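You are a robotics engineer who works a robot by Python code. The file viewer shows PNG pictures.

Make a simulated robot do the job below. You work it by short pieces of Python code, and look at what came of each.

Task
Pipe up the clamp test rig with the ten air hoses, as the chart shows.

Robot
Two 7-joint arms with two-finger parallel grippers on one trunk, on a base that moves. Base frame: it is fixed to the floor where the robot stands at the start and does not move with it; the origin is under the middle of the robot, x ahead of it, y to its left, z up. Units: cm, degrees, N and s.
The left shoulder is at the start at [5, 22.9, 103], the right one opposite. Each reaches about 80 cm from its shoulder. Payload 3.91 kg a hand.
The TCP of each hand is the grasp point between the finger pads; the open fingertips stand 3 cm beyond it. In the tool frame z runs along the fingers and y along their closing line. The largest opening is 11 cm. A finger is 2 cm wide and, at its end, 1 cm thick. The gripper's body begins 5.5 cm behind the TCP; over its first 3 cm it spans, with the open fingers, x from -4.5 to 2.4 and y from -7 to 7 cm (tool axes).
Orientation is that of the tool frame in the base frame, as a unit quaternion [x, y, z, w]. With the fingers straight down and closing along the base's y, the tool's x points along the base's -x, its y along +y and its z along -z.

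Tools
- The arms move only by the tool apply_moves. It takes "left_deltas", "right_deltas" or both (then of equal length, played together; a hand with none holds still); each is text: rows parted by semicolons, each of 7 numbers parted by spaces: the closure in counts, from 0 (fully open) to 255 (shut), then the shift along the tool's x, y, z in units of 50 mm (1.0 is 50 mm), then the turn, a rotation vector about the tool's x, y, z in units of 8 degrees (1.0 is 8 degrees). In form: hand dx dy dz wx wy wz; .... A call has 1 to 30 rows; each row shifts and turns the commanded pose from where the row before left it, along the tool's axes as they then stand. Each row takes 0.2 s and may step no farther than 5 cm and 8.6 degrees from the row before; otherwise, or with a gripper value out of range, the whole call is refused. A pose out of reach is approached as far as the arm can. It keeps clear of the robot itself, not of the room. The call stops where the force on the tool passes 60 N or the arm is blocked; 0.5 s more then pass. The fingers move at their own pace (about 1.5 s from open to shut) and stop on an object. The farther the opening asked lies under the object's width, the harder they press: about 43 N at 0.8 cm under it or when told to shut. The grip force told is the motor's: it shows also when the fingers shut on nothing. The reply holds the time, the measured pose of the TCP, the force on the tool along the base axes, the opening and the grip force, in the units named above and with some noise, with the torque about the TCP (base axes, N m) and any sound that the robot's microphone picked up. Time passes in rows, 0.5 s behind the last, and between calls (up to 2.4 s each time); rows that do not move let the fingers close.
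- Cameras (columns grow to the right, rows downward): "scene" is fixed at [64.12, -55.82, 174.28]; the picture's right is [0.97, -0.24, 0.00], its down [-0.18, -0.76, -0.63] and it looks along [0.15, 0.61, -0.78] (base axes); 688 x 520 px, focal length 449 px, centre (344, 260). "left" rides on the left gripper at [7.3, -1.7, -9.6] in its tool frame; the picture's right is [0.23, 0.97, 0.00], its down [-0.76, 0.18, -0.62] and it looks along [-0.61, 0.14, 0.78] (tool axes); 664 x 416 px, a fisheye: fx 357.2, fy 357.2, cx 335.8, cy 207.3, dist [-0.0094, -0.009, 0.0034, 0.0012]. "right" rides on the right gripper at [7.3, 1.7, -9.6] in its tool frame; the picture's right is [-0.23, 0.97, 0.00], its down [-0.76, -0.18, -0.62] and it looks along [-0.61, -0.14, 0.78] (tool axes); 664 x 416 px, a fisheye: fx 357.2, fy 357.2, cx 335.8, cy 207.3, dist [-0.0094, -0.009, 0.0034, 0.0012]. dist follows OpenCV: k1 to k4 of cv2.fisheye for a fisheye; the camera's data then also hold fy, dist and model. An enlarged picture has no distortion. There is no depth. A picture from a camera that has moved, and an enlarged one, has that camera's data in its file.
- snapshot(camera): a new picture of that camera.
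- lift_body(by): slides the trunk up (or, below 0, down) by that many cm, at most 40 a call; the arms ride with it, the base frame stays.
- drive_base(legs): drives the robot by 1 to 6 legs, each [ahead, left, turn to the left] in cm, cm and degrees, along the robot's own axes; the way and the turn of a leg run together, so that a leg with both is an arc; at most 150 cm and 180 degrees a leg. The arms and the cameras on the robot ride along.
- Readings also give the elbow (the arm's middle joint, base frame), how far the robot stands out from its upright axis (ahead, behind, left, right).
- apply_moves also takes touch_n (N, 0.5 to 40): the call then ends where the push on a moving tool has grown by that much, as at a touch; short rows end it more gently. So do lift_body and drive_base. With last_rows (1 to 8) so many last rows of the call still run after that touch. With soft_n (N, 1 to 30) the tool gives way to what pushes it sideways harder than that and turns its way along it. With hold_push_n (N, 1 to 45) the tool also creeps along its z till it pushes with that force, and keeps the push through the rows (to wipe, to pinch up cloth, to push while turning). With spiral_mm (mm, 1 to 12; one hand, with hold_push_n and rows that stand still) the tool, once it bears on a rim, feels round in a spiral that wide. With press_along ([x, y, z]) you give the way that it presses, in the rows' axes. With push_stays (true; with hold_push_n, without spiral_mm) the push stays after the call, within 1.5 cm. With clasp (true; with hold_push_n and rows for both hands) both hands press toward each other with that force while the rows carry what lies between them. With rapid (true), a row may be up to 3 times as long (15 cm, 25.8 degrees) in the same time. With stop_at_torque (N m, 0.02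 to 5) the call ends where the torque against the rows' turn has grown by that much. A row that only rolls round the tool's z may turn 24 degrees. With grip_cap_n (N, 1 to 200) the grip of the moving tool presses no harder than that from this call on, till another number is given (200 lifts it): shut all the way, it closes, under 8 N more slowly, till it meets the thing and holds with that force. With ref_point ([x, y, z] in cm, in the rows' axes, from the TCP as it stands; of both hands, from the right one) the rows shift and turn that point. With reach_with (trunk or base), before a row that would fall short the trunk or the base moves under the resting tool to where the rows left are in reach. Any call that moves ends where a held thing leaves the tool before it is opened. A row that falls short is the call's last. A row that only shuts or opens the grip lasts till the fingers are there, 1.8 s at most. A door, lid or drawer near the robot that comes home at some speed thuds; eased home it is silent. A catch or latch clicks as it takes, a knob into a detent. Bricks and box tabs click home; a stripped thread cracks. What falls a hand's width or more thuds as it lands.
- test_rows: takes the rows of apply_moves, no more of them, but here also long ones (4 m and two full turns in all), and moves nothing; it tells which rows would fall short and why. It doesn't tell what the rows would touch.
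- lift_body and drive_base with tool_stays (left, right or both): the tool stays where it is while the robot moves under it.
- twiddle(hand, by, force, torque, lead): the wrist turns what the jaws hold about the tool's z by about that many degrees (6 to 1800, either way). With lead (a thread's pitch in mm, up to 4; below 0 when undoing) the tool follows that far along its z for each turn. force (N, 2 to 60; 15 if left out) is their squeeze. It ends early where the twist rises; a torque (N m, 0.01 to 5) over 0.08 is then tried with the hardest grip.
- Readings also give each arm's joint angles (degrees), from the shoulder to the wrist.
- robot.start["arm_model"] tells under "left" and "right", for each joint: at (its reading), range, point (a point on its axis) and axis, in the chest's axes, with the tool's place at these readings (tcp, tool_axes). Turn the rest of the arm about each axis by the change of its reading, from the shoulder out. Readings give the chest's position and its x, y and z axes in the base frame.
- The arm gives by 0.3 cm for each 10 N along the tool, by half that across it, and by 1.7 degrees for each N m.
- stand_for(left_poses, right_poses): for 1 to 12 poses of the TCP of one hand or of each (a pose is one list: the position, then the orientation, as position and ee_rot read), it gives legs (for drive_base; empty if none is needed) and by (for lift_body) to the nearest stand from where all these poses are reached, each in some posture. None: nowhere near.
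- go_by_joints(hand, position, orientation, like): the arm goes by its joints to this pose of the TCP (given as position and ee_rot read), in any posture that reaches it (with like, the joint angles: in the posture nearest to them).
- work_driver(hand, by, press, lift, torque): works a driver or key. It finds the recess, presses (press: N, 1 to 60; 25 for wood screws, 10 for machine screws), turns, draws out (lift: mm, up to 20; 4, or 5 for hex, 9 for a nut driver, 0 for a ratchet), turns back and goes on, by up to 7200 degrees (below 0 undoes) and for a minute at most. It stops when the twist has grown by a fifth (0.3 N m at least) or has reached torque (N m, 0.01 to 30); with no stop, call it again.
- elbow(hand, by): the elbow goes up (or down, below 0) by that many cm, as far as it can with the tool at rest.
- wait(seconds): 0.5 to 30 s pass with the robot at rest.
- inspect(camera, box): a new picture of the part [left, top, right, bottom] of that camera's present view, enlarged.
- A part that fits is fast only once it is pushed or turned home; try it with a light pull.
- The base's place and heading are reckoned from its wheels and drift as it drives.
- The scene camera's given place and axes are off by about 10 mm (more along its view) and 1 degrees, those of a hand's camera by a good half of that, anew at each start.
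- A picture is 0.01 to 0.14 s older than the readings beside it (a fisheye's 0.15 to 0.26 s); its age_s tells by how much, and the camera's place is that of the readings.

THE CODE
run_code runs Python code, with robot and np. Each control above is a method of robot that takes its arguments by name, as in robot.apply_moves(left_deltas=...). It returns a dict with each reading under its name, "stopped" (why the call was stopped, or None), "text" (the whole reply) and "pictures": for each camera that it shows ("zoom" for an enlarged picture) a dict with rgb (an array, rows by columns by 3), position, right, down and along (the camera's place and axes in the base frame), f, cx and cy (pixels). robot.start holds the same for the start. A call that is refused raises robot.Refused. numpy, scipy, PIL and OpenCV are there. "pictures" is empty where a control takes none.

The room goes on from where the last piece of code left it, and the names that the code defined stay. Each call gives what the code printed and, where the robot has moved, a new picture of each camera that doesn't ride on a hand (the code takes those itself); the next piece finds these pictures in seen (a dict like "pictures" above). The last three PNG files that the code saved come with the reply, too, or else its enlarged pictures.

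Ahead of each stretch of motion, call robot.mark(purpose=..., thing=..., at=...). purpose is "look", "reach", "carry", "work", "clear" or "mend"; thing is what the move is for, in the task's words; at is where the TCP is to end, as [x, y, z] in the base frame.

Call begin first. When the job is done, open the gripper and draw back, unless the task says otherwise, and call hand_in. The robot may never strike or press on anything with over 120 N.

Request:
begin()

```text
The code runs in /workdir/runs/start0.
time: 0.0
left_position: [34.34, 23.64, 104.15]
left_ee_rot: [0.0, 1.0, 0.001, 0.0]
left_wrist_force: [0.4, 0.3, 0.0]
left_wrist_torque: [0.03, -0.01, -0.03]
left_opening: 11.0
left_gripper_force: 0.1
left_joint angles: [108.8, 56.7, -71.0, 116.4, 116.8, -115.2, 67.6]
left_elbow: [22.34, 47.97, 109.25]
right_position: [41.26, -5.32, 105.38]
right_ee_rot: [0.0, 1.0, 0.0, 0.0]
right_wrist_force: [-0.5, 0.6, -0.5]
right_wrist_torque: [0.0, 0.04, -0.01]
right_opening: 11.0
right_gripper_force: 0.0
right_joint angles: [104.4, 19.2, -68.6, 91.0, -74.5, 115.2, -102.1]
right_elbow: [33.78, -31.31, 111.13]
trunk travel left (down, up): [-25.0, 25.3]
robot x, y, heading: [-0.0, 0.11, -0.1]
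stands out: [45.8, 29.5, 54.5, 38.0]
chest position: [0.05, 0.05, 103.02]
chest axes: [[1.0, 0.0, 0.0], [0.0, 1.0, 0.0], [0.0, 0.0, 1.0]]
at 0 s; pictures: scene
```

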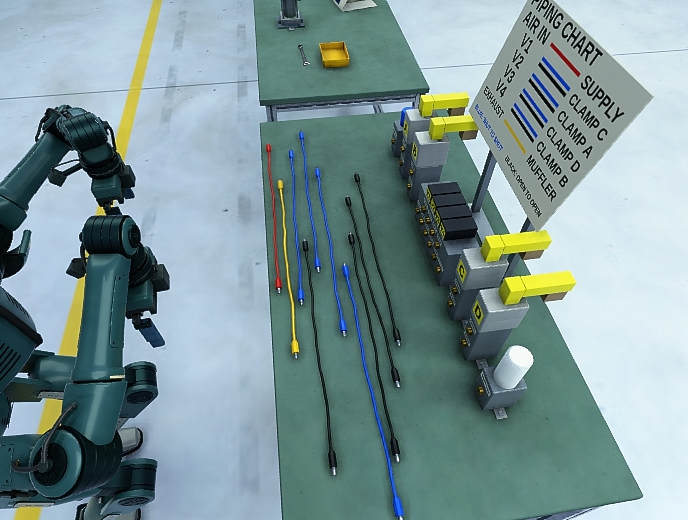

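```python
from PIL import Image
print(robot.start.keys())
print(robot.start.get('arm_model'))
for k,v in robot.start['pictures'].items():
    print(k,{a:b for a,b in v.items() if a!='rgb'})
def save(p,n): Image.fromarray(np.asarray(p['rgb']).astype(np.uint8)).save(n)
r=robot.inspect(camera='scene',box=[450,0,670,240]); save(r['pictures']['zoom'],'a.png'); print({a:b for a,b in r['pictures']['zoom'].items() if a!='rgb'}, r['pictures']['zoom']['rgb'].shape)
r=robot.snapshot(camera='left'); save(r['pictures']['left'],'b.png');print({a:b for a,b in r['pictures']['left'].items() if a!='rgb'})
r=robot.snapshot(camera='right'); save(r['pictures']['right'],'c.png')
print(r['text'])
```

```text
dict_keys(['stopped', 'text', 'time', 'left_position', 'left_ee_rot', 'left_wrist_force', 'left_wrist_torque', 'left_opening', 'left_gripper_force', 'left_joint angles', 'left_elbow', 'right_position', 'right_ee_rot', 'right_wrist_force', 'right_wrist_torque', 'right_opening', 'right_gripper_force', 'right_joint angles', 'right_elbow', 'trunk travel left (down, up)', 'robot x, y, heading', 'stands out', 'chest position', 'chest axes', 'pictures', 'arm_model'])
{'left': {'at': [108.75, 56.66, -71.0, 116.42, 116.81, -115.17, 67.63], 'range': [[-66.0, 170.0], [-23.0, 147.0], [-147.0, 147.0], [2.0, 144.0], [-164.0, 164.0], [-115.0, 115.0], [-172.0, 172.0]], 'point': [[5.0, 16.46, 0.0], [5.0, 22.9, 0.0], [9.84, 30.67, 1.64], [22.42, 47.76, 6.6], [27.23, 40.76, 11.5], [34.26, 23.68, 20.16], [34.26, 23.68, 14.66]], 'axis': [[0.0, -1.0, 0.0], [-0.3214, 0.0, 0.9469], [-0.5204, -0.8355, -0.1767], [0.5615, -0.1789, -0.8079], [-0.3447, 0.8371, -0.4249], [-0.9247, -0.3807, 0.0], [0.0002, -0.0004, 1.0]], 'slides': [False, False, False, False, False, False, False], 'tcp': [34.26, 23.69, 1.16], 'tool_axes':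 [[-1.0, -0.0001, 0.0002], [-0.0001, 1.0, 0.0004], [-0.0002, 0.0004, -1.0]]}, 'right': {'at': [104.37, 19.19, -68.59, 91.02, -74.49, 115.16, -102.09], 'range': [[-66.0, 170.0], [-23.0, 147.0], [-147.0, 147.0], [2.0, 144.0], [-164.0, 164.0], [-115.0, 115.0], [-172.0, 172.0]], 'point': [[5.0, -16.46, 0.0], [5.0, -22.9, 0.0], [13.51, -25.96, 2.18], [33.77, -31.33, 8.12], [37.43, -23.46, 12.69], [41.3, -5.41, 21.36], [41.3, -5.41, 15.86]], 'axis': [[0.0, -1.0, 0.0], [0.2481, 0.0, -0.9687], [0.9149, -0.3287, 0.2343], [-0.3472, -0.3447, 0.8721], [0.1896, 0.885, 0.4253], [-0.9778, 0.2094, 0.0], [0.0, 0.0001, -1.0]], 'slides': [False, False, False, False, False, False, False], 'tcp': [41.3, -5.41, 2.36], 'tool_axes': [[-1.0, 0.0, 0.0], [0.0, 1.0, 0.0001], [0.0, 0.0001, -1.0]]}}
scene {'position': array([ 64.12, -55.82, 174.28]), 'right': array([ 0.9718, -0.2356,  0.    ]), 'down': array([-0.1833, -0.7557, -0.6287]), 'along': array([ 0.1482,  0.611 , -0.7776]), 'f': 449.3, 'cx': 344.0, 'cy': 260.0, 'age_s': 0.117}
right {'position': array([ 33.96,  -3.85, 114.87]), 'right': array([2.269e-01, 9.739e-01, 6.000e-04]), 'down': array([ 0.7613, -0.1778,  0.6236]), 'along': array([ 0.6074, -0.141 , -0.7818]), 'f': 357.2, 'cx': 335.8, 'cy': 207.3, 'fy': 357.2, 'dist': array([-0.0094, -0.009 ,  0.0034,  0.0012]), 'model': 'fisheye', 'age_s': 0.195}
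left {'position': array([ 27.13,  21.92, 113.78]), 'right': array([-0.227 ,  0.9739,  0.001 ]), 'down': array([0.762 , 0.1769, 0.6229]), 'along': array([ 0.6064,  0.1421, -0.7823]), 'f': 357.2, 'cx': 335.8, 'cy': 207.3, 'fy': 357.2, 'dist': array([-0.0094, -0.009 ,  0.0034,  0.0012]), 'model': 'fisheye', 'age_s': 0.175}
{'position': array([ 64.12, -55.82, 174.28]), 'right': array([ 0.9718, -0.2356,  0.    ]), 'down': array([-0.1833, -0.7557, -0.6287]), 'along': array([ 0.1482,  0.611 , -0.7776]), 'f': 973.5, 'cx': -57.3, 'cy': 563.3, 'age_s': 0.117} (520, 688, 3)
{'position': array([ 27.13,  21.92, 113.78]), 'right': array([-0.227 ,  0.9739,  0.001 ]), 'down': array([0.762 , 0.1769, 0.6229]), 'along': array([ 0.6064,  0.1421, -0.7823]), 'f': 357.2, 'cx': 335.8, 'cy': 207.3, 'fy': 357.2, 'dist': array([-0.0094, -0.009 ,  0.0034,  0.0012]), 'model': 'fisheye', 'age_s': 0.175}
taken
at 0 s; pictures: a.png, b.png, c.png
```

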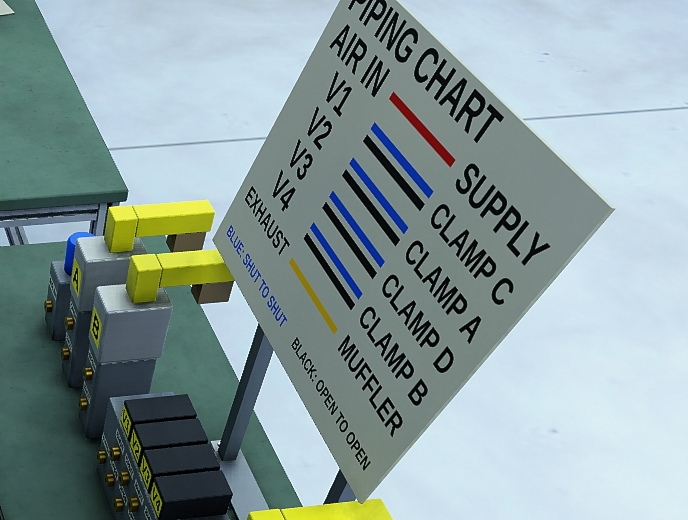

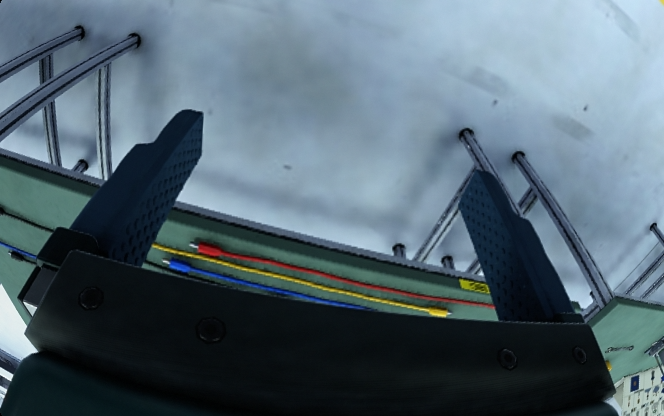

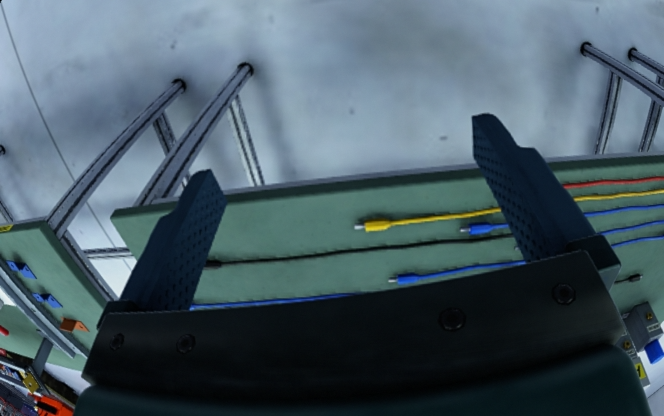

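```python
def zoom(cam,box,n):
    r=robot.inspect(camera=cam,box=box); p=r['pictures']['zoom']; save(p,n); return p
Z1=zoom('scene',[375,90,490,200],'a.png')
Z2=zoom('scene',[395,180,510,295],'b.png')
Z3=zoom('scene',[425,260,565,425],'c.png')
for p in (Z1,Z2,Z3): print(p['f'],p['cx'],p['cy'],p['rgb'].shape)
```

```text
2124.0 -74.4 803.6 (520, 688, 3)
2031.6 -146.6 361.7 (520, 688, 3)
1416.0 -131.9 0.0 (520, 688, 3)
at 0 s; pictures: a.png, b.png, c.png
```

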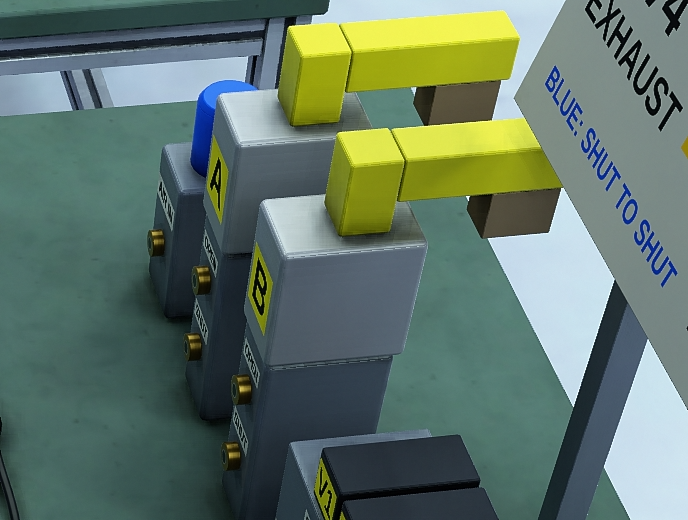

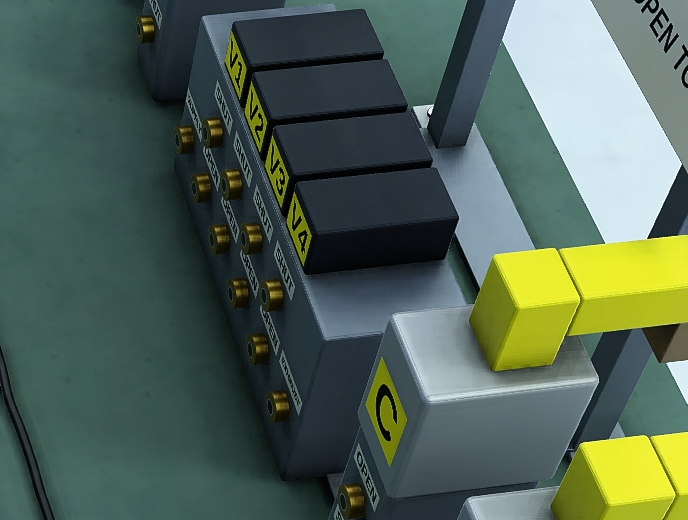

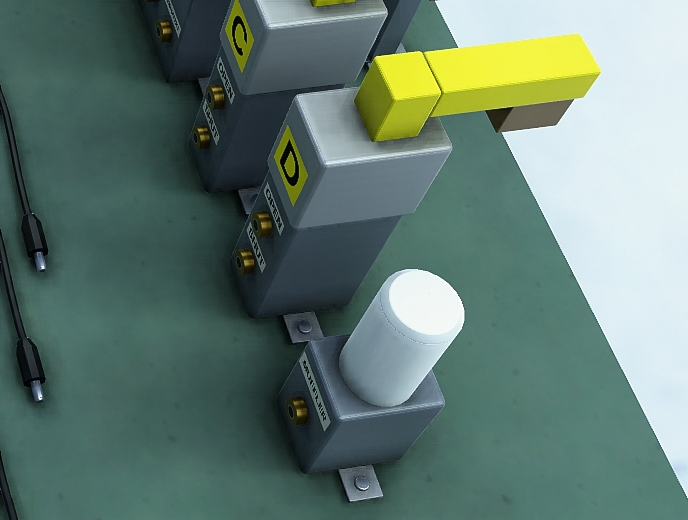

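```python
Z4=zoom('scene',[255,120,385,270],'a.png')
Z5=zoom('scene',[265,250,415,400],'b.png')
Z6=zoom('scene',[310,420,425,520],'c.png')
for p in (Z4,Z5,Z6): print(p['f'],p['cx'],p['cy'],p['rgb'].shape)
```

```text
1557.6 427.2 485.3 (520, 688, 3)
1557.6 357.9 34.7 (520, 688, 3)
2336.4 221.8 -832.0 (520, 688, 3)
at 0 s; pictures: a.png, b.png, c.png
```

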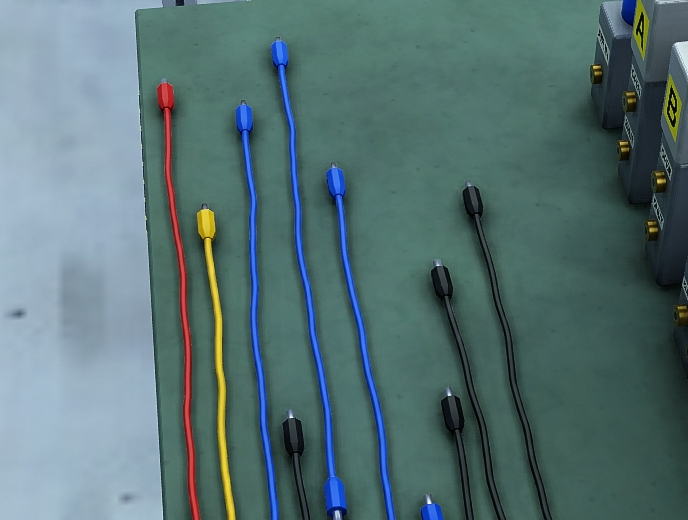

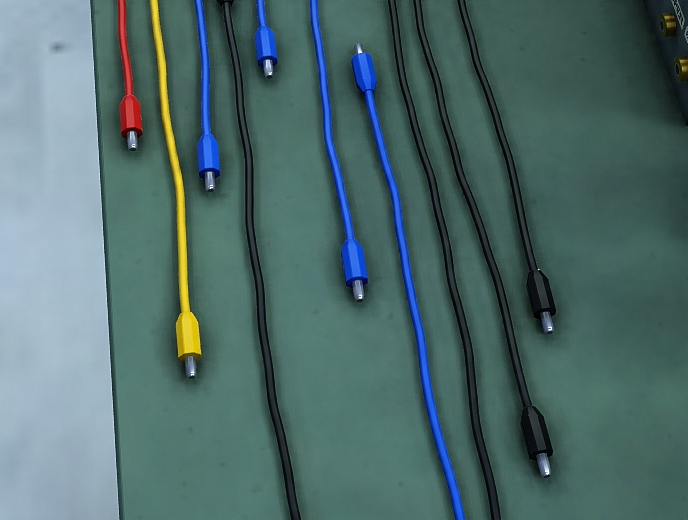

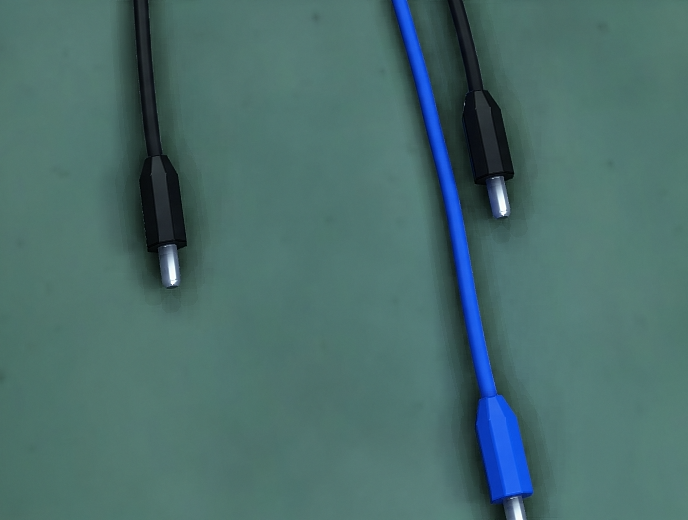

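```python
import cv2
from scipy.spatial.transform import Rotation as Rot
np.set_printoptions(precision=2,suppress=True,linewidth=160)
def ray(p,u,v):
    x=(u-p['cx'])/p['f']; y=(v-p['cy'])/p.get('fy',p['f'])
    if p.get('model')=='fisheye':
        k=p['dist']; td=np.hypot(x,y); t=td
        for _ in range(20): t=td/(1+k[0]*t**2+k[1]*t**4+k[2]*t**6+k[3]*t**8)
        s=np.sin(t)/td if td>1e-9 else 1
        d=np.array([x*s,y*s,np.cos(t)])
    else: d=np.array([x,y,1.])
    w=d[0]*np.array(p['right'])+d[1]*np.array(p['down'])+d[2]*np.array(p['along'])
    return np.array(p['position'],float), w/np.linalg.norm(w)
def proj(p,X):
    d=np.array(X,float)-p['position']; c=np.array([d@p['right'],d@p['down'],d@p['along']])
    if p.get('model')=='fisheye':
        k=p['dist']; r=np.hypot(c[0],c[1]); t=np.arctan2(r,c[2]); td=t*(1+k[0]*t**2+k[1]*t**4+k[2]*t**6+k[3]*t**8)
        return np.array([p['cx']+p['f']*td*c[0]/r,p['cy']+p['f']*td*c[1]/r])
    return np.array([p['cx']+p['f']*c[0]/c[2],p['cy']+p['f']*c[1]/c[2]])
def tri(rs):
    A=np.zeros((3,3));b=np.zeros(3)
    for o,d in rs:
        M=np.eye(3)-np.outer(d,d);A+=M;b+=M@o
    X=np.linalg.solve(A,b)
    return X,[np.linalg.norm(np.cross(X-o,d)) for o,d in rs]
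def onplane(r,ax,val):
    o,d=r; return o+d*(val-o[ax])/d[ax]
R1=zoom('right',[340,190,520,300],'a.png')
L1=zoom('left',[150,220,270,295],'b.png')
L2=zoom('left',[390,260,510,335],'c.png')
```

```text
at 0 s; pictures: a.png, b.png, c.png
```

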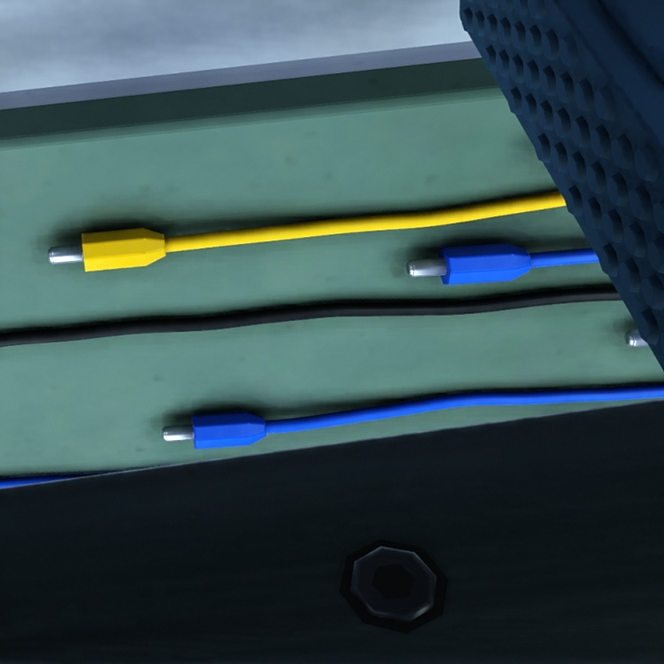

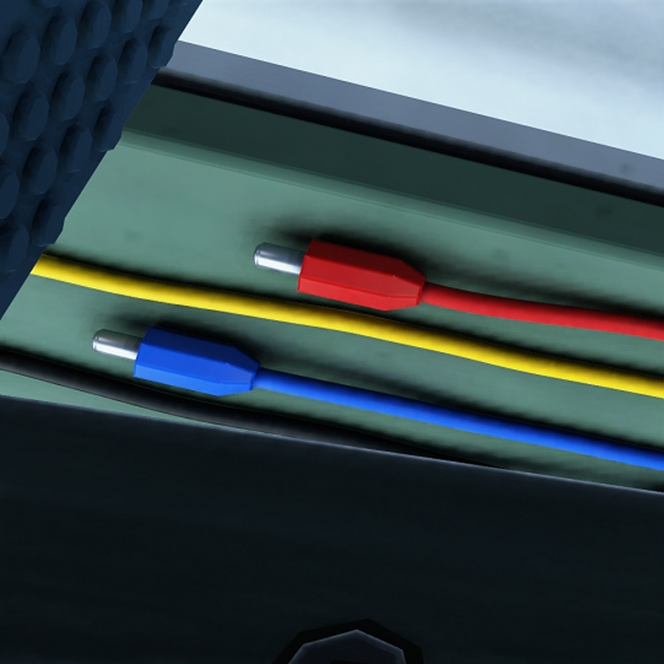

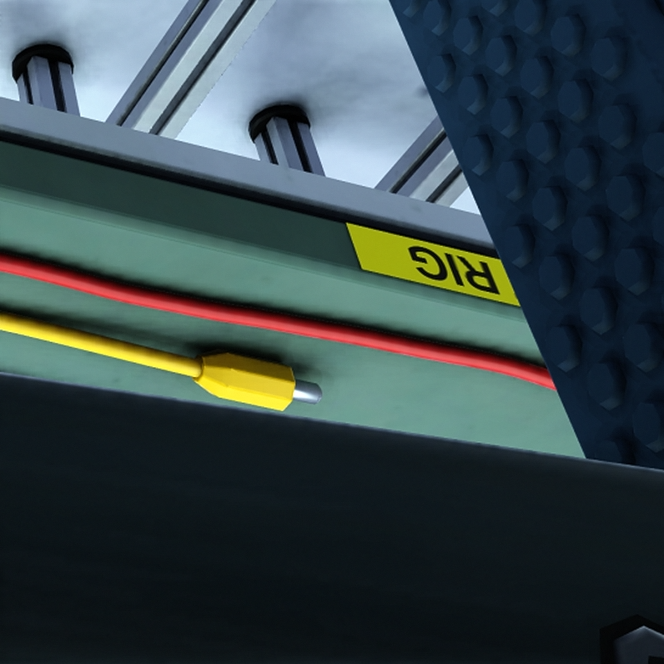

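```python
print(R1['rgb'].shape,{a:b for a,b in R1.items() if a!='rgb'})
print('yel-',tri([ray(R1,49,255),ray(Z5,192,376)]))
print('blue1-',tri([ray(R1,407,269),ray(Z5,211,190)]), tri([ray(R1,407,269),ray(L1,93,340)]), tri([ray(L1,93,340),ray(Z5,211,190)]))
print('blue3-',tri([ray(R1,163,434),ray(Z5,360,300)]))
print('red-',tri([ray(L1,254,255),ray(Z5,133,149)]))
print('yel+',tri([ray(L2,321,395),ray(Z4,204,203)]))
print('yel base',tri([ray(R1,165,245),ray(Z5,186,311)]), tri([ray(R1,83,252),ray(Z5,190,354)]))
print('blue1 base',tri([ray(R1,531,260),ray(L1,256,378)]), tri([ray(R1,445,267),ray(L1,139,349)]))
```

```text
(664, 664, 3) {'position': array([ 33.96,  -3.85, 114.87]), 'right': array([0.23, 0.97, 0.  ]), 'down': array([ 0.76, -0.18,  0.62]), 'along': array([ 0.61, -0.14, -0.78]), 'f': 1158.4, 'cx': -13.6, 'cy': 192.3, 'age_s': 0.195}
yel- (array([64.39, -8.08, 80.77]), [np.float64(0.34451477663602953), np.float64(0.34451477663602426)])
blue1- (array([68.24,  5.72, 80.92]), [np.float64(0.3887316094543654), np.float64(0.38873160945436497)]) (array([67.69,  5.3 , 81.21]), [np.float64(0.05045641736042689), np.float64(0.05045641736040512)]) (array([68.1 ,  5.52, 81.33]), [np.float64(0.4009261406715615), np.float64(0.4009261406715488)])
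blue3- (array([76.48, -5.14, 80.57]), [np.float64(0.3594700880878871), np.float64(0.359470088087901)])
red- (array([63.26, 10.24, 81.48]), [np.float64(0.37443719395443686), np.float64(0.3744371939544458)])
yel+ (array([69.9 , 52.23, 81.85]), [np.float64(0.5441307411786364), np.float64(0.544130741178625)])
yel base (array([64.8 , -3.47, 80.98]), [np.float64(0.43050760727673004), np.float64(0.43050760727673393)]) (array([64.49, -6.66, 80.92]), [np.float64(0.4416429856110509), np.float64(0.4416429856110675)])
blue1 base (array([68.05,  9.92, 81.44]), [np.float64(0.04026400385061031), np.float64(0.040264003850634465)]) (array([67.62,  6.66, 81.42]), [np.float64(0.011207116165216194), np.float64(0.011207116165204386)])
at 0 s; pictures: none, as the robot has not moved
```

```python
ZT=80.9
ends={'red':[(Z4,164,78),(Z5,133,149)],'yel':[(Z4,204,203),(Z5,192,376)],'b1':[(Z4,243,100),(Z5,211,190)],'b2':[(Z4,278,37),(Z5,269,77)],
'b3':[(Z4,334,163),(Z5,360,300)],'b4':[(Z5,358,44),(Z6,517,535)],'k1':[(Z4,290,410),(Z6,171,287)],'k2':[(Z4,449,388),(Z6,502,217)],'k3':[(Z4,437,259),(Z5,546,475)],'k4':[(Z4,468,181),(Z5,549,332)]}
for k,v in ends.items():
    P=[onplane(ray(*e),2,ZT) for e in v]; print(k,P,np.linalg.norm(P[0]-P[1]))
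S=robot.start['pictures']['scene']
print('table',[onplane(ray(S,*u),2,80.2) for u in [(261,123),(283,519),(641,497),(470,160)]])
print('bottom corners')
for n,e in dict(airin=(Z1,166,316),A=(Z1,200,417),B=(Z2,157,100),man=(Z2,283,479),C=(Z3,208,190),D=(Z3,254,316),Dback=(Z3,346,306),muf=(Z3,305,471),mufback=(Z3,401,460)).items():
    print(n,onplane(ray(*e),2,80.2))
```

```text
red [array([68.98, 73.38, 80.9 ]), array([63.49, 11.01, 80.9 ])] 62.60763843034256
yel [array([70.05, 54.17, 80.9 ]), array([64.58, -7.82, 80.9 ])] 62.23569563729745
b1 [array([75.92, 68.14, 80.9 ]), array([68.37,  6.18, 80.9 ])] 62.422085605493024
b2 [array([81.  , 77.38, 80.9 ]), array([74.43, 15.15, 80.9 ])] 62.57855130438726
b3 [array([82.58, 56.88, 80.9 ]), array([76.61, -4.95, 80.9 ])] 62.113913620625645
b4 [array([81.71, 16.66, 80.9 ]), array([ 77.47, -44.48,  80.9 ])] 61.28839240865194
k1 [array([73.05, 27.7 , 80.9 ]), array([ 67.52, -33.82,  80.9 ])] 61.761281558569124
k2 [array([86.03, 27.01, 80.9 ]), array([ 80.19, -34.37,  80.9 ])] 61.6577080458132
k3 [array([88.74, 42.06, 80.9 ]), array([ 85.01, -19.76,  80.9 ])] 61.928286102810986
k4 [array([93.99, 51.49, 80.9 ]), array([ 88.3 , -10.27,  80.9 ])] 62.02263419733918
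table [array([68.07, 86.28, 80.2 ]), array([ 56.74, -38.71,  80.2 ]), array([122.97, -51.02,  80.2 ]), array([132.21,  49.39,  80.2 ])]
bottom corners
airin [108.73  56.76  80.2 ]
A [107.69  46.05  80.2 ]
B [106.94  35.09  80.2 ]
man [103.78   4.    80.2 ]
C [103.07  -6.37  80.2 ]
D [102.26 -17.06  80.2 ]
Dback [109.08 -17.9   80.2 ]
muf [101.03 -28.46  80.2 ]
mufback [107.66 -29.29  80.2 ]
at 0 s; pictures: none, as the robot has not moved
```

```python
yaw=np.radians(-4.9)
U=np.array([np.cos(yaw),np.sin(yaw),0]); V=np.array([-np.sin(yaw),np.cos(yaw),0]); W=np.array([0,0,1.])
def onface(r,d0):
    o,d=r; return o+d*(d0-o@U)/(d@U)
d0=np.array([103.78,4,80.2])@U
print(d0)
pp={'airin':(Z1,153,243),'A_open':(Z1,198,280),'A_shut':(Z1,190,347),'B_open':(Z1,238,389),'B_shut':(Z1,229,456),
'supply':(Z2,181,140),'V1_shut':(Z2,208,133),'V2_shut':(Z2,228,184),'V3_shut':(Z2,248,238),'V4_shut':(Z2,268,295),
'V1_open':(Z2,198,188),'V2_open':(Z2,216,239),'V3_open':(Z2,235,293),'V4_open':(Z2,254,349),'exh':(Z2,273,406),
'C_open':(Z3,213,97),'C_shut':(Z3,199,137),'D_open':(Z3,259,225),'D_shut':(Z3,242,262),'muf':(Z3,294,411)}
P0={}
for k,e in pp.items():
    X=onface(ray(*e),d0-0.9); P0[k]=X; print(k,X,round(X@V,2))
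Z7=zoom('scene',[410,195,470,280],'a.png')
Z8=zoom('scene',[385,115,435,195],'b.png')
Z9=zoom('scene',[440,270,510,410],'c.png')
```

```text
103.0590471461428
airin [107.45  57.36  86.12] 66.33
A_open [106.51  46.44  91.28] 55.37
A_shut [106.51  46.41  86.02] 55.34
B_open [105.63  36.09  91.13] 44.98
B_shut [105.61  35.94  85.97] 44.83
supply [104.78  26.21  85.55] 35.06
V1_shut [104.44  22.2   90.08] 31.04
V2_shut [104.07  17.89  90.22] 26.71
V3_shut [103.71  13.69  90.2 ] 22.5
V4_shut [103.36   9.59  90.03] 18.39
V1_open [104.43  22.13  85.51] 30.97
V2_open [104.08  17.99  85.46] 26.81
V3_open [103.72  13.79  85.4 ] 22.59
V4_open [103.37   9.7   85.23] 18.5
exh [103.03   5.75  85.02] 14.53
C_open [102.14  -4.57  90.48] 4.17
C_shut [102.15  -4.47  85.1 ] 4.28
D_open [101.25 -15.    90.17] -6.3
D_shut [101.26 -14.87  84.77] -6.17
muf [100.32 -25.84  84.54] -17.17
at 0 s; pictures: a.png, b.png, c.png
```

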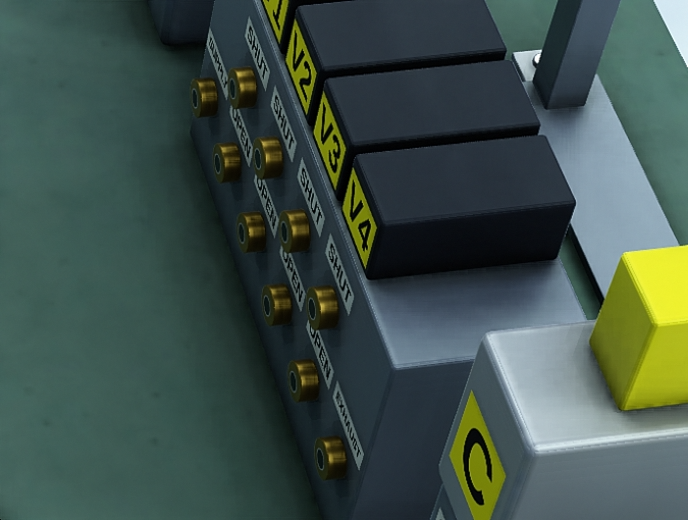

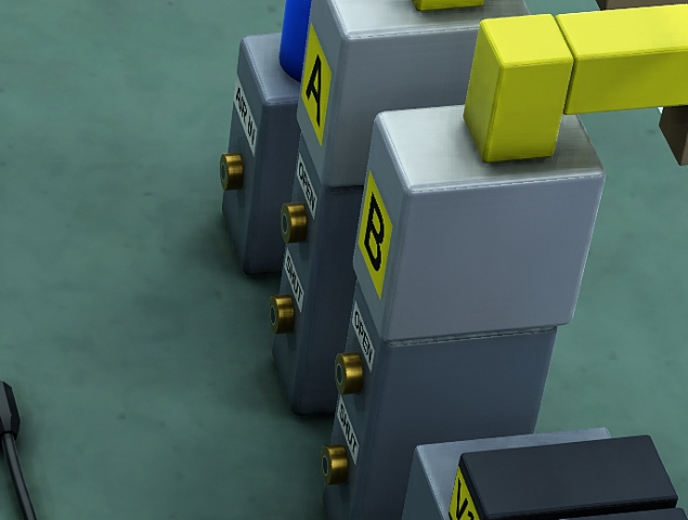

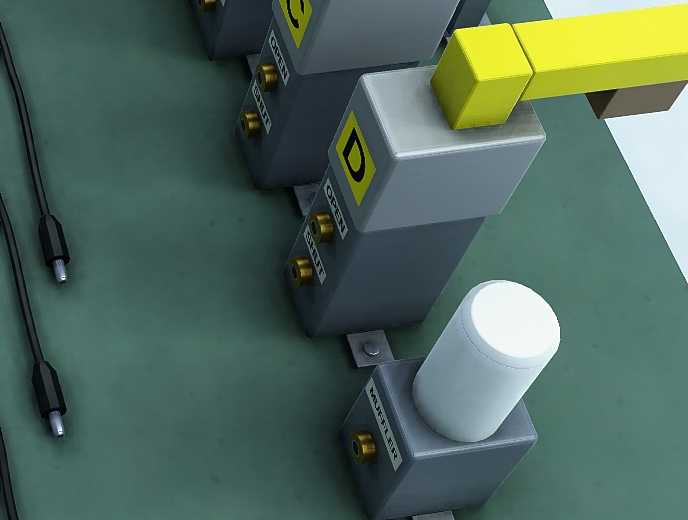

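```python
Za=zoom('scene',[0,270,300,520],'a.png')
Zb=zoom('scene',[70,200,200,360],'b.png')
Zc=zoom('scene',[20,90,170,230],'c.png')
for u in [(158,380),(158,485),(143,440)]:
    print([onplane(ray(S,*u),2,z) for z in (0,10,20,30)])
```

```text
[array([ 8.26, 37.58, -0.  ]), array([11.46, 32.22, 10.  ]), array([14.67, 26.86, 20.  ]), array([17.87, 21.5 , 30.  ])]
[array([ 8.94, -3.16,  0.  ]), array([12.1 , -6.18, 10.  ]), array([15.27, -9.2 , 20.  ]), array([ 18.44, -12.22,  30.  ])]
[array([ 3.18, 14.21,  0.  ]), array([ 6.68, 10.19, 10.  ]), array([10.17,  6.17, 20.  ]), array([13.67,  2.15, 30.  ])]
at 0 s; pictures: a.png, b.png, c.png
```

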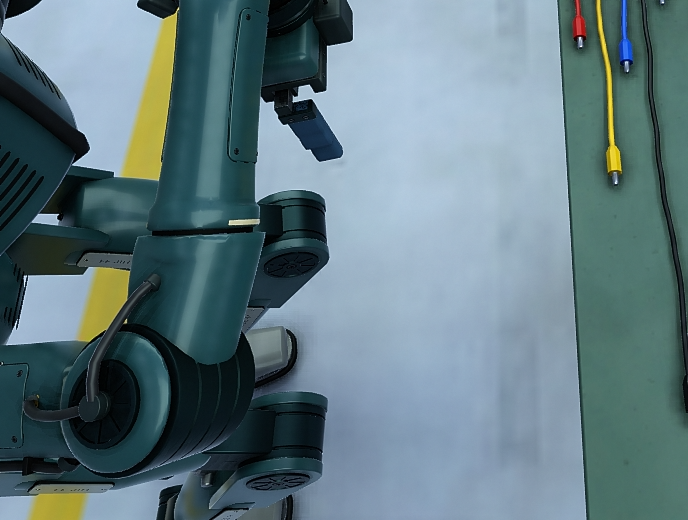

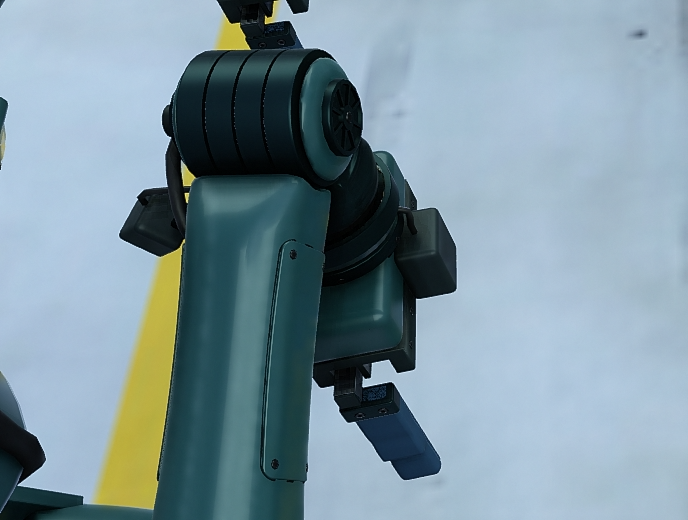

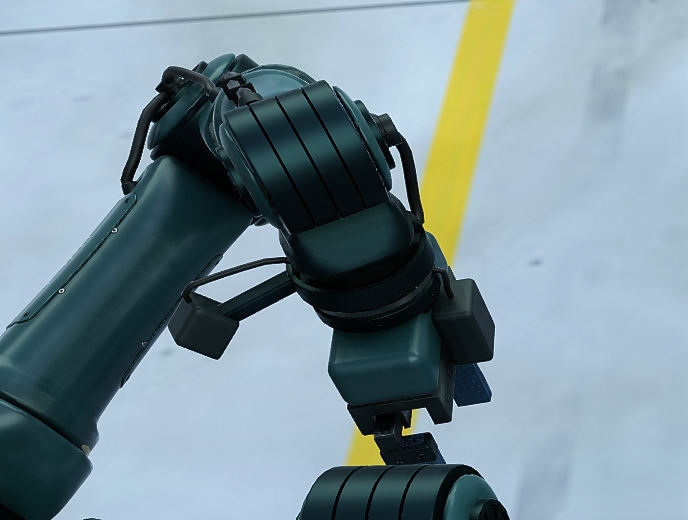

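```python
from scipy.optimize import least_squares
AM=robot.start['arm_model']
def fk(h,q,full=False):
    m=AM[h]; R=np.eye(3); t=np.zeros(3); pts=[]
    for i in range(7):
        a=np.array(m['axis'][i]); a=a/np.linalg.norm(a); p=np.array(m['point'][i])
        pts.append(R@p+t)
        Ri=Rot.from_rotvec(a*np.radians(q[i]-m['at'][i])).as_matrix()
        t=R@(p-Ri@p)+t; R=R@Ri
    P=R@np.array(m['tcp'])+t; O=R@np.array(m['tool_axes']).T
    return (P,O,pts) if full else (P,O)
def Rz(a): return Rot.from_euler('z',a,degrees=True).as_matrix()
def Rx(a): return Rot.from_euler('x',a,degrees=True).as_matrix()
def Ry(a): return Rot.from_euler('y',a,degrees=True).as_matrix()
TILT=30
def ori(psi,t=TILT,roll=0,pitch=0):
    t=np.radians(t); R0=np.array([[-np.cos(t),0,-np.sin(t)],[0,1,0],[np.sin(t),0,-np.cos(t)]]).T
    return Rz(psi)@Ry(pitch)@Rx(roll)@R0
def ik(h,P,O,q0,w=0.003):
    rg=np.array(AM[h]['range']); mid=rg.mean(1); half=(rg[:,1]-rg[:,0])/2
    def f(q):
        p,o=fk(h,q); return np.r_[p-P,20*Rot.from_matrix(o@O.T).as_rotvec(),w*(q-q0)*0.1,0.3*((q-mid)/half)**4]
    s=least_squares(f,np.clip(q0,rg[:,0]+1,rg[:,1]-1),bounds=(rg[:,0],rg[:,1]))
    e=np.linalg.norm(s.fun[:6]); return s.x,e,np.min(np.minimum(s.x-rg[:,0],rg[:,1]-s.x))
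uv=lambda X:np.array([X@U,X@V,X[2]])
HE={k:[uv(onplane(ray(*e),2,ZT)) for e in v] for k,v in ends.items()}
for k,v in HE.items(): print(k,v)
def evalstand(u0,v0,z0,show=True):
    C=np.array([u0,v0,z0]); out=[]
    for h,i,psi,sg in (('left',0,90,-1),('right',1,-90,1)):
        q0=np.array(AM[h]['at'])
        for k,v in HE.items():
            G=v[i]+np.array([0,sg*3,0]); O=ori(psi); P=G-O@np.array([0,0,2.6])-C
            q,e,m=ik(h,P,O,q0); out.append((h,k,q,e,m,fk(h,q,1)[2][3]+C))
        names=['airin','A_open','B_shut','exh','V3_open','V1_shut'] if h=='left' else ['supply','V2_open','V4_shut','muf','D_open','C_shut']
        for n in names:
            roll={'B_shut':-35,'C_shut':35}.get(n,0)
            G=uv(P0[n])-np.array([1.6,0,0]); O=ori(0,roll=roll); P=G-O@np.array([0,0,2.6])-C
            q,e,m=ik(h,P,O,q0); out.append((h,n,q,e,m,fk(h,q,1)[2][3]+C))
    for o in out: print(o[0][0],o[1].ljust(8),o[2].round(0),round(o[3],2),round(o[4]),o[5].round(0))
evalstand(41,23,113)
```

```text
red [array([62.46, 79.  , 80.9 ]), array([62.32, 16.4 , 80.9 ])]
yel [array([65.17, 59.96, 80.9 ]), array([65.01, -2.28, 80.9 ])]
b1 [array([69.82, 74.38, 80.9 ]), array([67.6 , 11.99, 80.9 ])]
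b2 [array([74.1 , 84.01, 80.9 ]), array([72.87, 21.45, 80.9 ])]
b3 [array([77.42, 63.72, 80.9 ]), array([76.75,  1.61, 80.9 ])]
b4 [array([79.99, 23.58, 80.9 ]), array([ 80.98, -37.7 ,  80.9 ])]
k1 [array([70.42, 33.84, 80.9 ]), array([ 70.16, -27.93,  80.9 ])]
k2 [array([83.41, 34.26, 80.9 ]), array([ 82.84, -27.4 ,  80.9 ])]
k3 [array([84.82, 49.48, 80.9 ]), array([ 86.39, -12.42,  80.9 ])]
k4 [array([89.25, 59.33, 80.9 ]), array([88.86, -2.69, 80.9 ])]
l red      [ 48. 106. -88. 132.  45. -73. 134.] 0.0 12 [ 41.  76. 118.]
l yel      [  61.   69.  -97.  143.   50. -108.  167.] 0.02 1 [ 57.  74. 107.]
l b1       [ 35.  90. -64. 127.  49. -88. 136.] 0.0 17 [ 48.  77. 112.]
l b2       [ 38.  90. -63. 107.  53. -78. 118.] 0.0 37 [ 48.  77. 112.]
l b3       [  76.   64. -101.  119.   57.  -98.  149.] 0.01 17 [ 61.  73. 109.]
l b4       [  70.   -9.  -92.   73.   67. -115.  172.] 0.12 0 [ 75.  39. 103.]
l k1       [  63.   16.  -90.  108.   67. -115.  172.] 5.52 0 [73. 53. 99.]
l k2       [  91.    5. -116.   86.   88.  -94.  172.] 0.01 0 [ 77.  47. 113.]
l k3       [  87.   32. -111.  100.   73.  -97.  161.] 0.01 11 [ 73.  61. 111.]
l k4       [  84.   43. -106.   92.   66.  -94.  143.] 0.0 21 [ 70.  66. 110.]
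l airin    [ 64.  63. -67.  81.  69. -58.  19.] 0.0 57 [ 60.  73. 107.]
l A_open   [ 77.  57. -78.  93.  65. -67.  38.] 0.0 48 [ 64.  71. 109.]
l B_shut   [ 50.  51. -54.  89.  80. -50.  35.] 0.0 55 [ 63.  69. 101.]
l exh      [ 78.  -5. -90.  61.  50. -74.  72.] 0.0 18 [ 76.  41. 107.]
l V3_open  [ 79.  10. -90.  77.  51. -75.  72.] 0.0 33 [ 76.  49. 107.]
l V1_shut  [ 85.  25. -91.  89.  58. -75.  69.] 0.0 40 [ 75.  57. 111.]
r red      [  89.   -8. -115.  114.  -85.   93.   32.] 0.0 15 [ 76.   6. 111.]
r yel      [  92.   30. -126.  137. -105.   94.   20.] 0.01 7 [ 74. -14. 113.]
r b1       [  93.    1. -119.  115.  -88.   90.   22.] 0.0 24 [ 77.   1. 114.]
r b2       [  89.  -11. -114.   89.  -86.   96.   10.] 0.01 12 [ 76.   8. 112.]
r b3       [  94.   24. -121.  113.  -98.   92.    1.] 0.0 23 [ 75. -11. 114.]
r b4       [  69.   79.  -90.   94. -125.   80.  -66.] 0.0 35 [ 53. -30. 110.]
r k1       [  44.   89.  -73.  126. -131.   89.  -44.] 0.0 18 [ 48. -31. 112.]
r k2       [  80.   69. -102.  102. -123.   88.  -50.] 0.0 27 [ 59. -28. 110.]
r k3       [  89.   44. -114.   99. -111.   92.  -31.] 0.0 23 [ 69. -20. 112.]
r k4       [  91.   26. -116.   89. -102.   91.  -25.] 0.0 24 [ 75. -12. 113.]
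r supply   [  84.  -13.  -99.   51. -119.   69. -107.] 0.01 10 [ 76.   9. 109.]
r V2_open  [  87.    3. -103.   71. -119.   68. -103.] 0.0 26 [ 77.   0. 111.]
r V4_shut  [  93.   18. -102.   85. -115.   69. -106.] 0.0 41 [ 76.  -8. 114.]
r muf      [  83.   62.  -98.   84. -107.   49. -151.] 0.0 21 [ 62. -26. 111.]
r D_open   [  89.   54.  -96.   94. -113.   61. -133.] 0.0 39 [ 66. -24. 113.]
r C_shut   [  69.   52.  -83.   90.  -95.   36. -137.] 0.0 35 [ 65. -23. 106.]
at 0 s; pictures: none, as the robot has not moved
```

```python
CAMP={'left':np.array([7.3,-1.7,-9.6]),'right':np.array([7.3,1.7,-9.6])}
def toolpose(r,h): return np.array(r[h+'_position'],float),Rot.from_quat(r[h+'_ee_rot']).as_matrix()
for h in ('left','right'):
    p=robot.start['pictures'][h]; P,O=toolpose(robot.start,h)
    print(h,O.T@(p['position']-P),(O.T@p['right']).round(4).tolist(),(O.T@p['down']).round(4).tolist(),(O.T@p['along']).round(4).tolist())
    for X in [(1,-5.5,3),(-1,-5.5,3),(1,-6.5,3),(1,5.5,3),(-1,5.5,3),(1,6.5,3),(0,0,0),(0,0,2.6),(2.4,-6,-5.5),(2.4,6,-5.5)]:
        print(X,proj(p,P+O@np.array(X)))
FL1=zoom('left',[110,90,230,210],'a.png')
FL2=zoom('left',[440,150,560,270],'b.png')
r=robot.snapshot(camera='left'); print(r.keys())
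r=robot.inspect(camera='left',box=[0,0,664,416]); print(r.keys(), r['pictures']['zoom']['rgb'].shape,r['pictures']['zoom']['f']); save(r['pictures']['zoom'],'c.png')
```

```text
left [ 7.21 -1.7  -9.63] [0.227, 0.9739, 0.0009] [-0.762, 0.1781, -0.6225] [-0.6064, 0.1405, 0.7826]
(1, -5.5, 3) [206.86 110.94]
(-1, -5.5, 3) [204.98 153.44]
(1, -6.5, 3) [183.9  107.54]
(1, 5.5, 3) [465.61 164.53]
(-1, 5.5, 3) [447.94 200.22]
(1, 6.5, 3) [484.53 169.56]
(0, 0, 0) [336.65 201.41]
(0, 0, 2.6) [336.58 161.75]
(2.4, -6, -5.5) [ 66.5  223.95]
(2.4, 6, -5.5) [587.12 303.87]
right [ 7.3   1.47 -9.49] [-0.2269, 0.9739, -0.0006] [-0.7613, -0.1778, -0.6236] [-0.6074, -0.141, 0.7818]
(1, -5.5, 3) [210.5  166.36]
(-1, -5.5, 3) [228.16 202.24]
(1, -6.5, 3) [191.24 171.38]
(1, 5.5, 3) [471.48 113.18]
(-1, 5.5, 3) [472.8  155.66]
(1, 6.5, 3) [494.31 109.83]
(0, 0, 0) [342.29 204.37]
(0, 0, 2.6) [341.28 163.92]
(2.4, -6, -5.5) [ 89.88 309.82]
(2.4, 6, -5.5) [615.73 229.44]
dict_keys(['stopped', 'text', 'taken', 'pictures'])
dict_keys(['stopped', 'text', '0.43 times; it has an f, cx and cy of its own', 'pictures']) (664, 664, 3) 154.8
at 0 s; pictures: a.png, b.png, c.png
```

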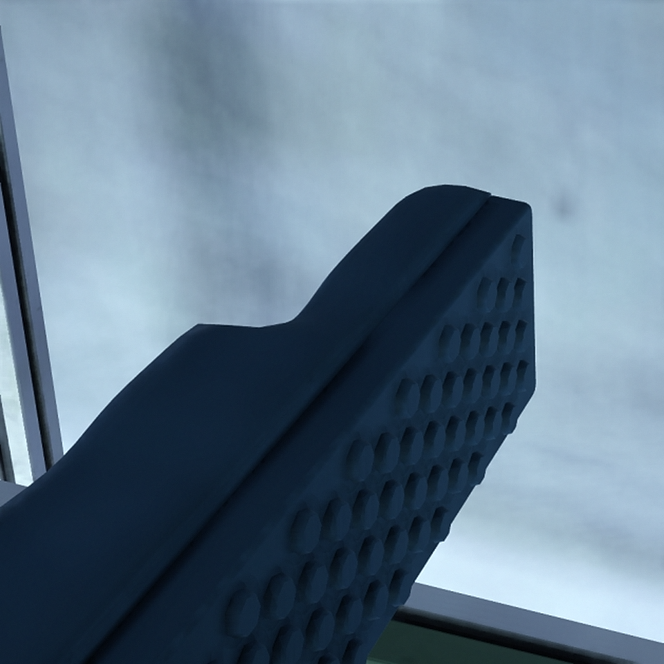

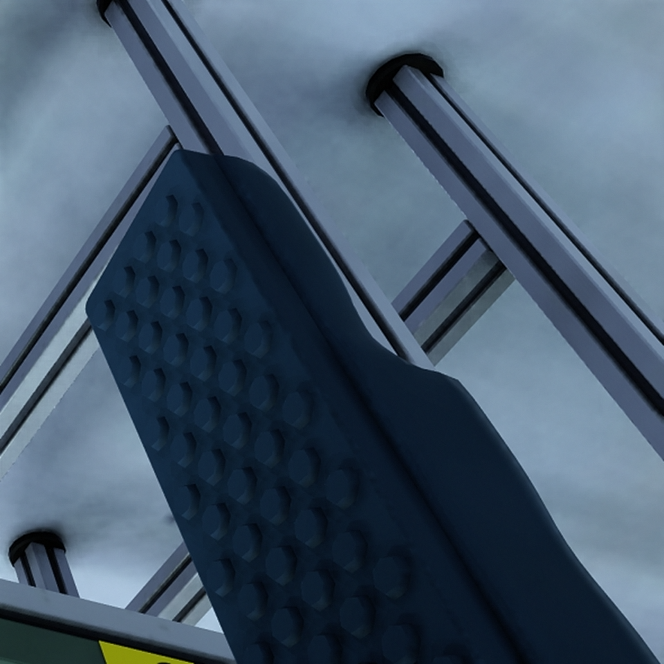

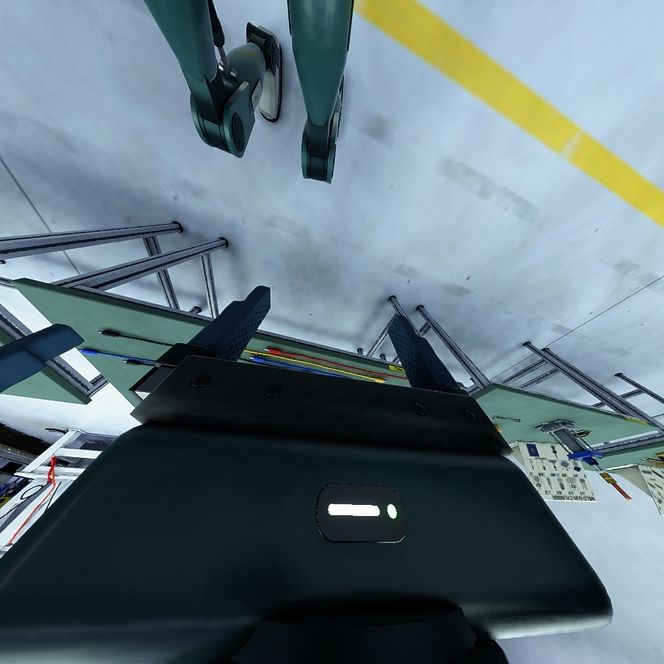

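```python
FR1=zoom('right',[130,150,250,270],'a.png')
FR2=zoom('right',[450,90,570,210],'b.png')
ST0=robot.start
RB=Rz(-4.9)
robot.mark(purpose='reach',thing='black air hose',at=list(RB@np.array([88.9,0.3,90])))
r=robot.lift_body(by=10); print(r['text'])
r=robot.drive_base(legs=[[41.3,7.1,-4.8]]); print(r['text'])
```

```text
time: 1.8
left_position: [34.32, 23.69, 114.17]
left_ee_rot: [0.0, 1.0, 0.001, 0.0]
left_wrist_force: [-0.5, -0.2, -0.1]
left_wrist_torque: [0.01, -0.02, 0.0]
left_opening: 11.0
left_gripper_force: 0.0
left_joint angles: [108.8, 56.6, -70.9, 116.4, 116.9, -115.3, 67.6]
left_elbow: [22.31, 47.73, 119.56]
right_position: [41.33, -5.43, 115.25]
right_ee_rot: [0.0, 1.0, 0.0, 0.0]
right_wrist_force: [-0.4, 0.7, 0.7]
right_wrist_torque: [0.0, 0.02, -0.04]
right_opening: 11.0
right_gripper_force: 0.0
right_joint angles: [104.5, 19.2, -68.7, 91.0, -74.4, 115.1, -102.1]
right_elbow: [33.82, -31.6, 120.97]
trunk travel left (down, up): [-35.0, 15.3]
robot x, y, heading: [-0.0, 0.11, -0.1]
stands out: [45.8, 29.5, 54.5, 38.1]
chest position: [-0.14, -0.03, 113.1]
chest axes: [[1.0, 0.0, -0.0001], [0.0, 1.0, 0.0], [0.0001, 0.0, 1.0]]
time: 4.6
left_position: [77.48, 26.15, 114.1]
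left_ee_rot: [0.043, 0.999, 0.0, -0.001]
left_wrist_force: [0.4, 0.1, 0.1]
left_wrist_torque: [0.01, 0.01, 0.05]
left_opening: 11.0
left_gripper_force: 0.0
left_joint angles: [108.8, 56.6, -70.9, 116.3, 116.9, -115.3, 67.6]
left_elbow: [68.1, 51.2, 119.55]
right_position: [82.13, -3.46, 115.39]
right_ee_rot: [0.043, 0.999, 0.0, 0.0]
right_wrist_force: [-0.4, 0.0, -0.1]
right_wrist_torque: [0.01, 0.01, -0.04]
right_opening: 11.0
right_gripper_force: 0.0
right_joint angles: [104.6, 19.2, -68.7, 90.9, -74.3, 115.1, -102.2]
right_elbow: [72.21, -28.6, 121.02]
trunk travel left (down, up): [-34.9, 15.4]
robot x, y, heading: [41.23, 5.7, -5.0]
stands out: [45.8, 29.5, 54.5, 38.0]
chest position: [41.28, 5.6, 112.88]
chest axes: [[0.9962, -0.0869, -0.0004], [0.0869, 0.9962, 0.0], [0.0004, 0.0, 1.0]]
at 5 s; pictures: scene, a.png, b.png
```

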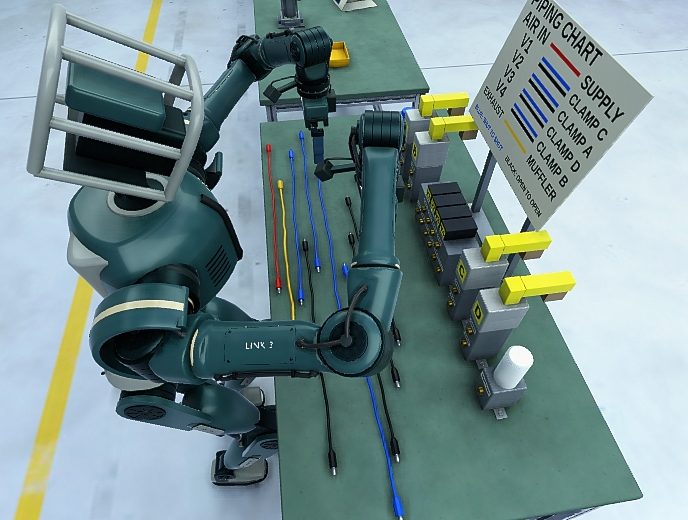

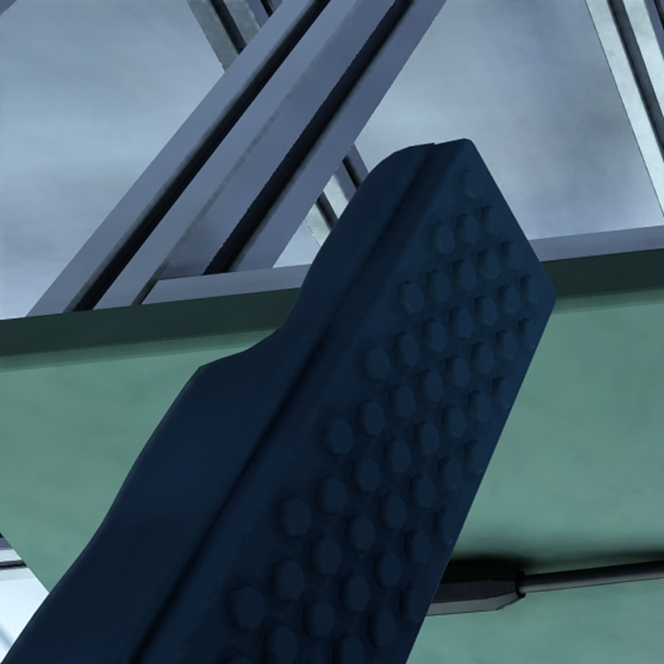

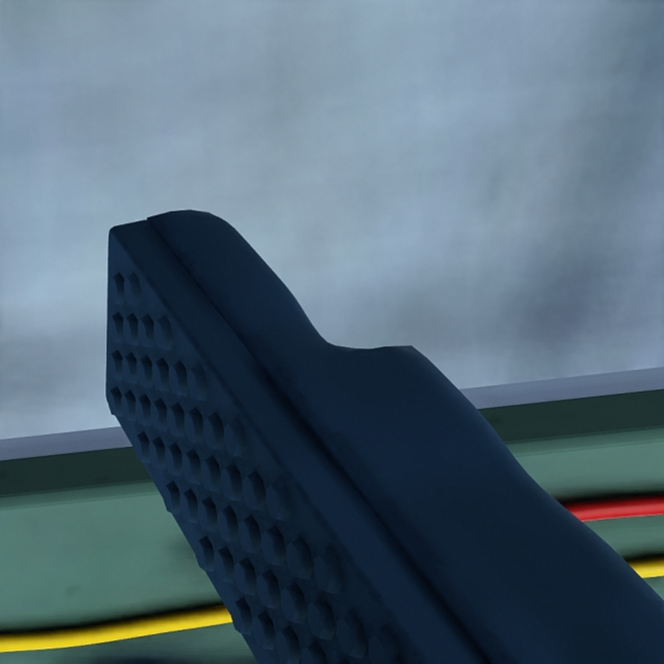

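```python
LAST=r
def camavg(h,n=8):
    ps=[robot.snapshot(camera=h)['pictures'][h] for _ in range(n)]
    return ps
pl=camavg('left'); pr=camavg('right')
print(np.array([p['position'] for p in pl]))
print(np.array([p['along'] for p in pl]).round(4).tolist())
save(pl[0],'a.png'); save(pr[0],'b.png')
```

```text
[[ 70.27  25.02 123.73]
 [ 70.27  25.02 123.73]
 [ 70.27  25.02 123.73]
 [ 70.27  25.02 123.73]
 [ 70.27  25.02 123.73]
 [ 70.27  25.02 123.73]
 [ 70.27  25.02 123.73]
 [ 70.27  25.02 123.73]]
[[0.6177, 0.0904, -0.7813], [0.6177, 0.0904, -0.7813], [0.6177, 0.0904, -0.7813], [0.6177, 0.0904, -0.7813], [0.6177, 0.0904, -0.7813], [0.6177, 0.0904, -0.7813], [0.6177, 0.0904, -0.7813], [0.6177, 0.0904, -0.7813]]
at 5 s; pictures: a.png, b.png
```

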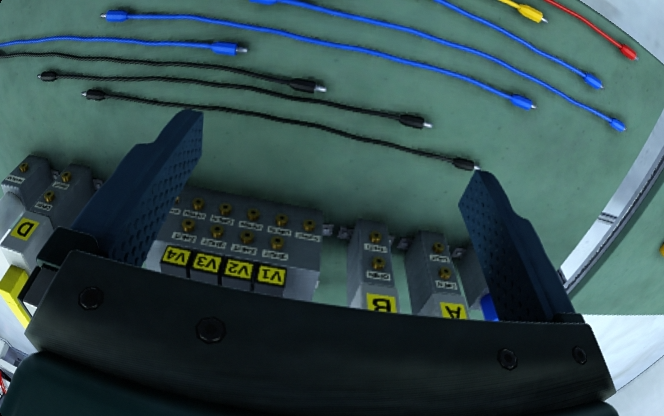

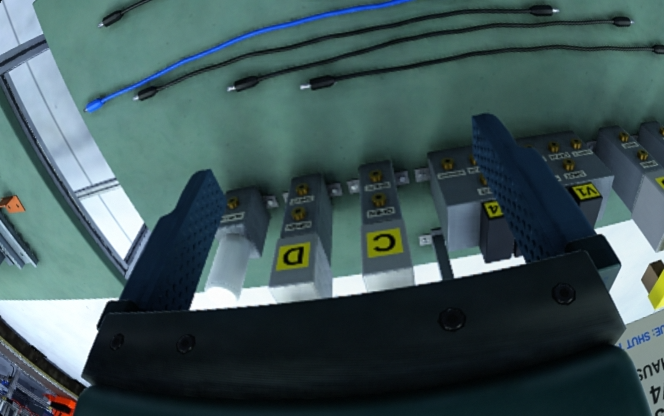

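```python
PL1,PR1=pl[0],pr[0]; RD1=r
A1=zoom('left',[165,170,335,300],'a.png')
A2=zoom('left',[335,195,485,325],'b.png')
A3=zoom('left',[0,130,110,250],'c.png')
```

```text
at 5 s; pictures: a.png, b.png, c.png
```

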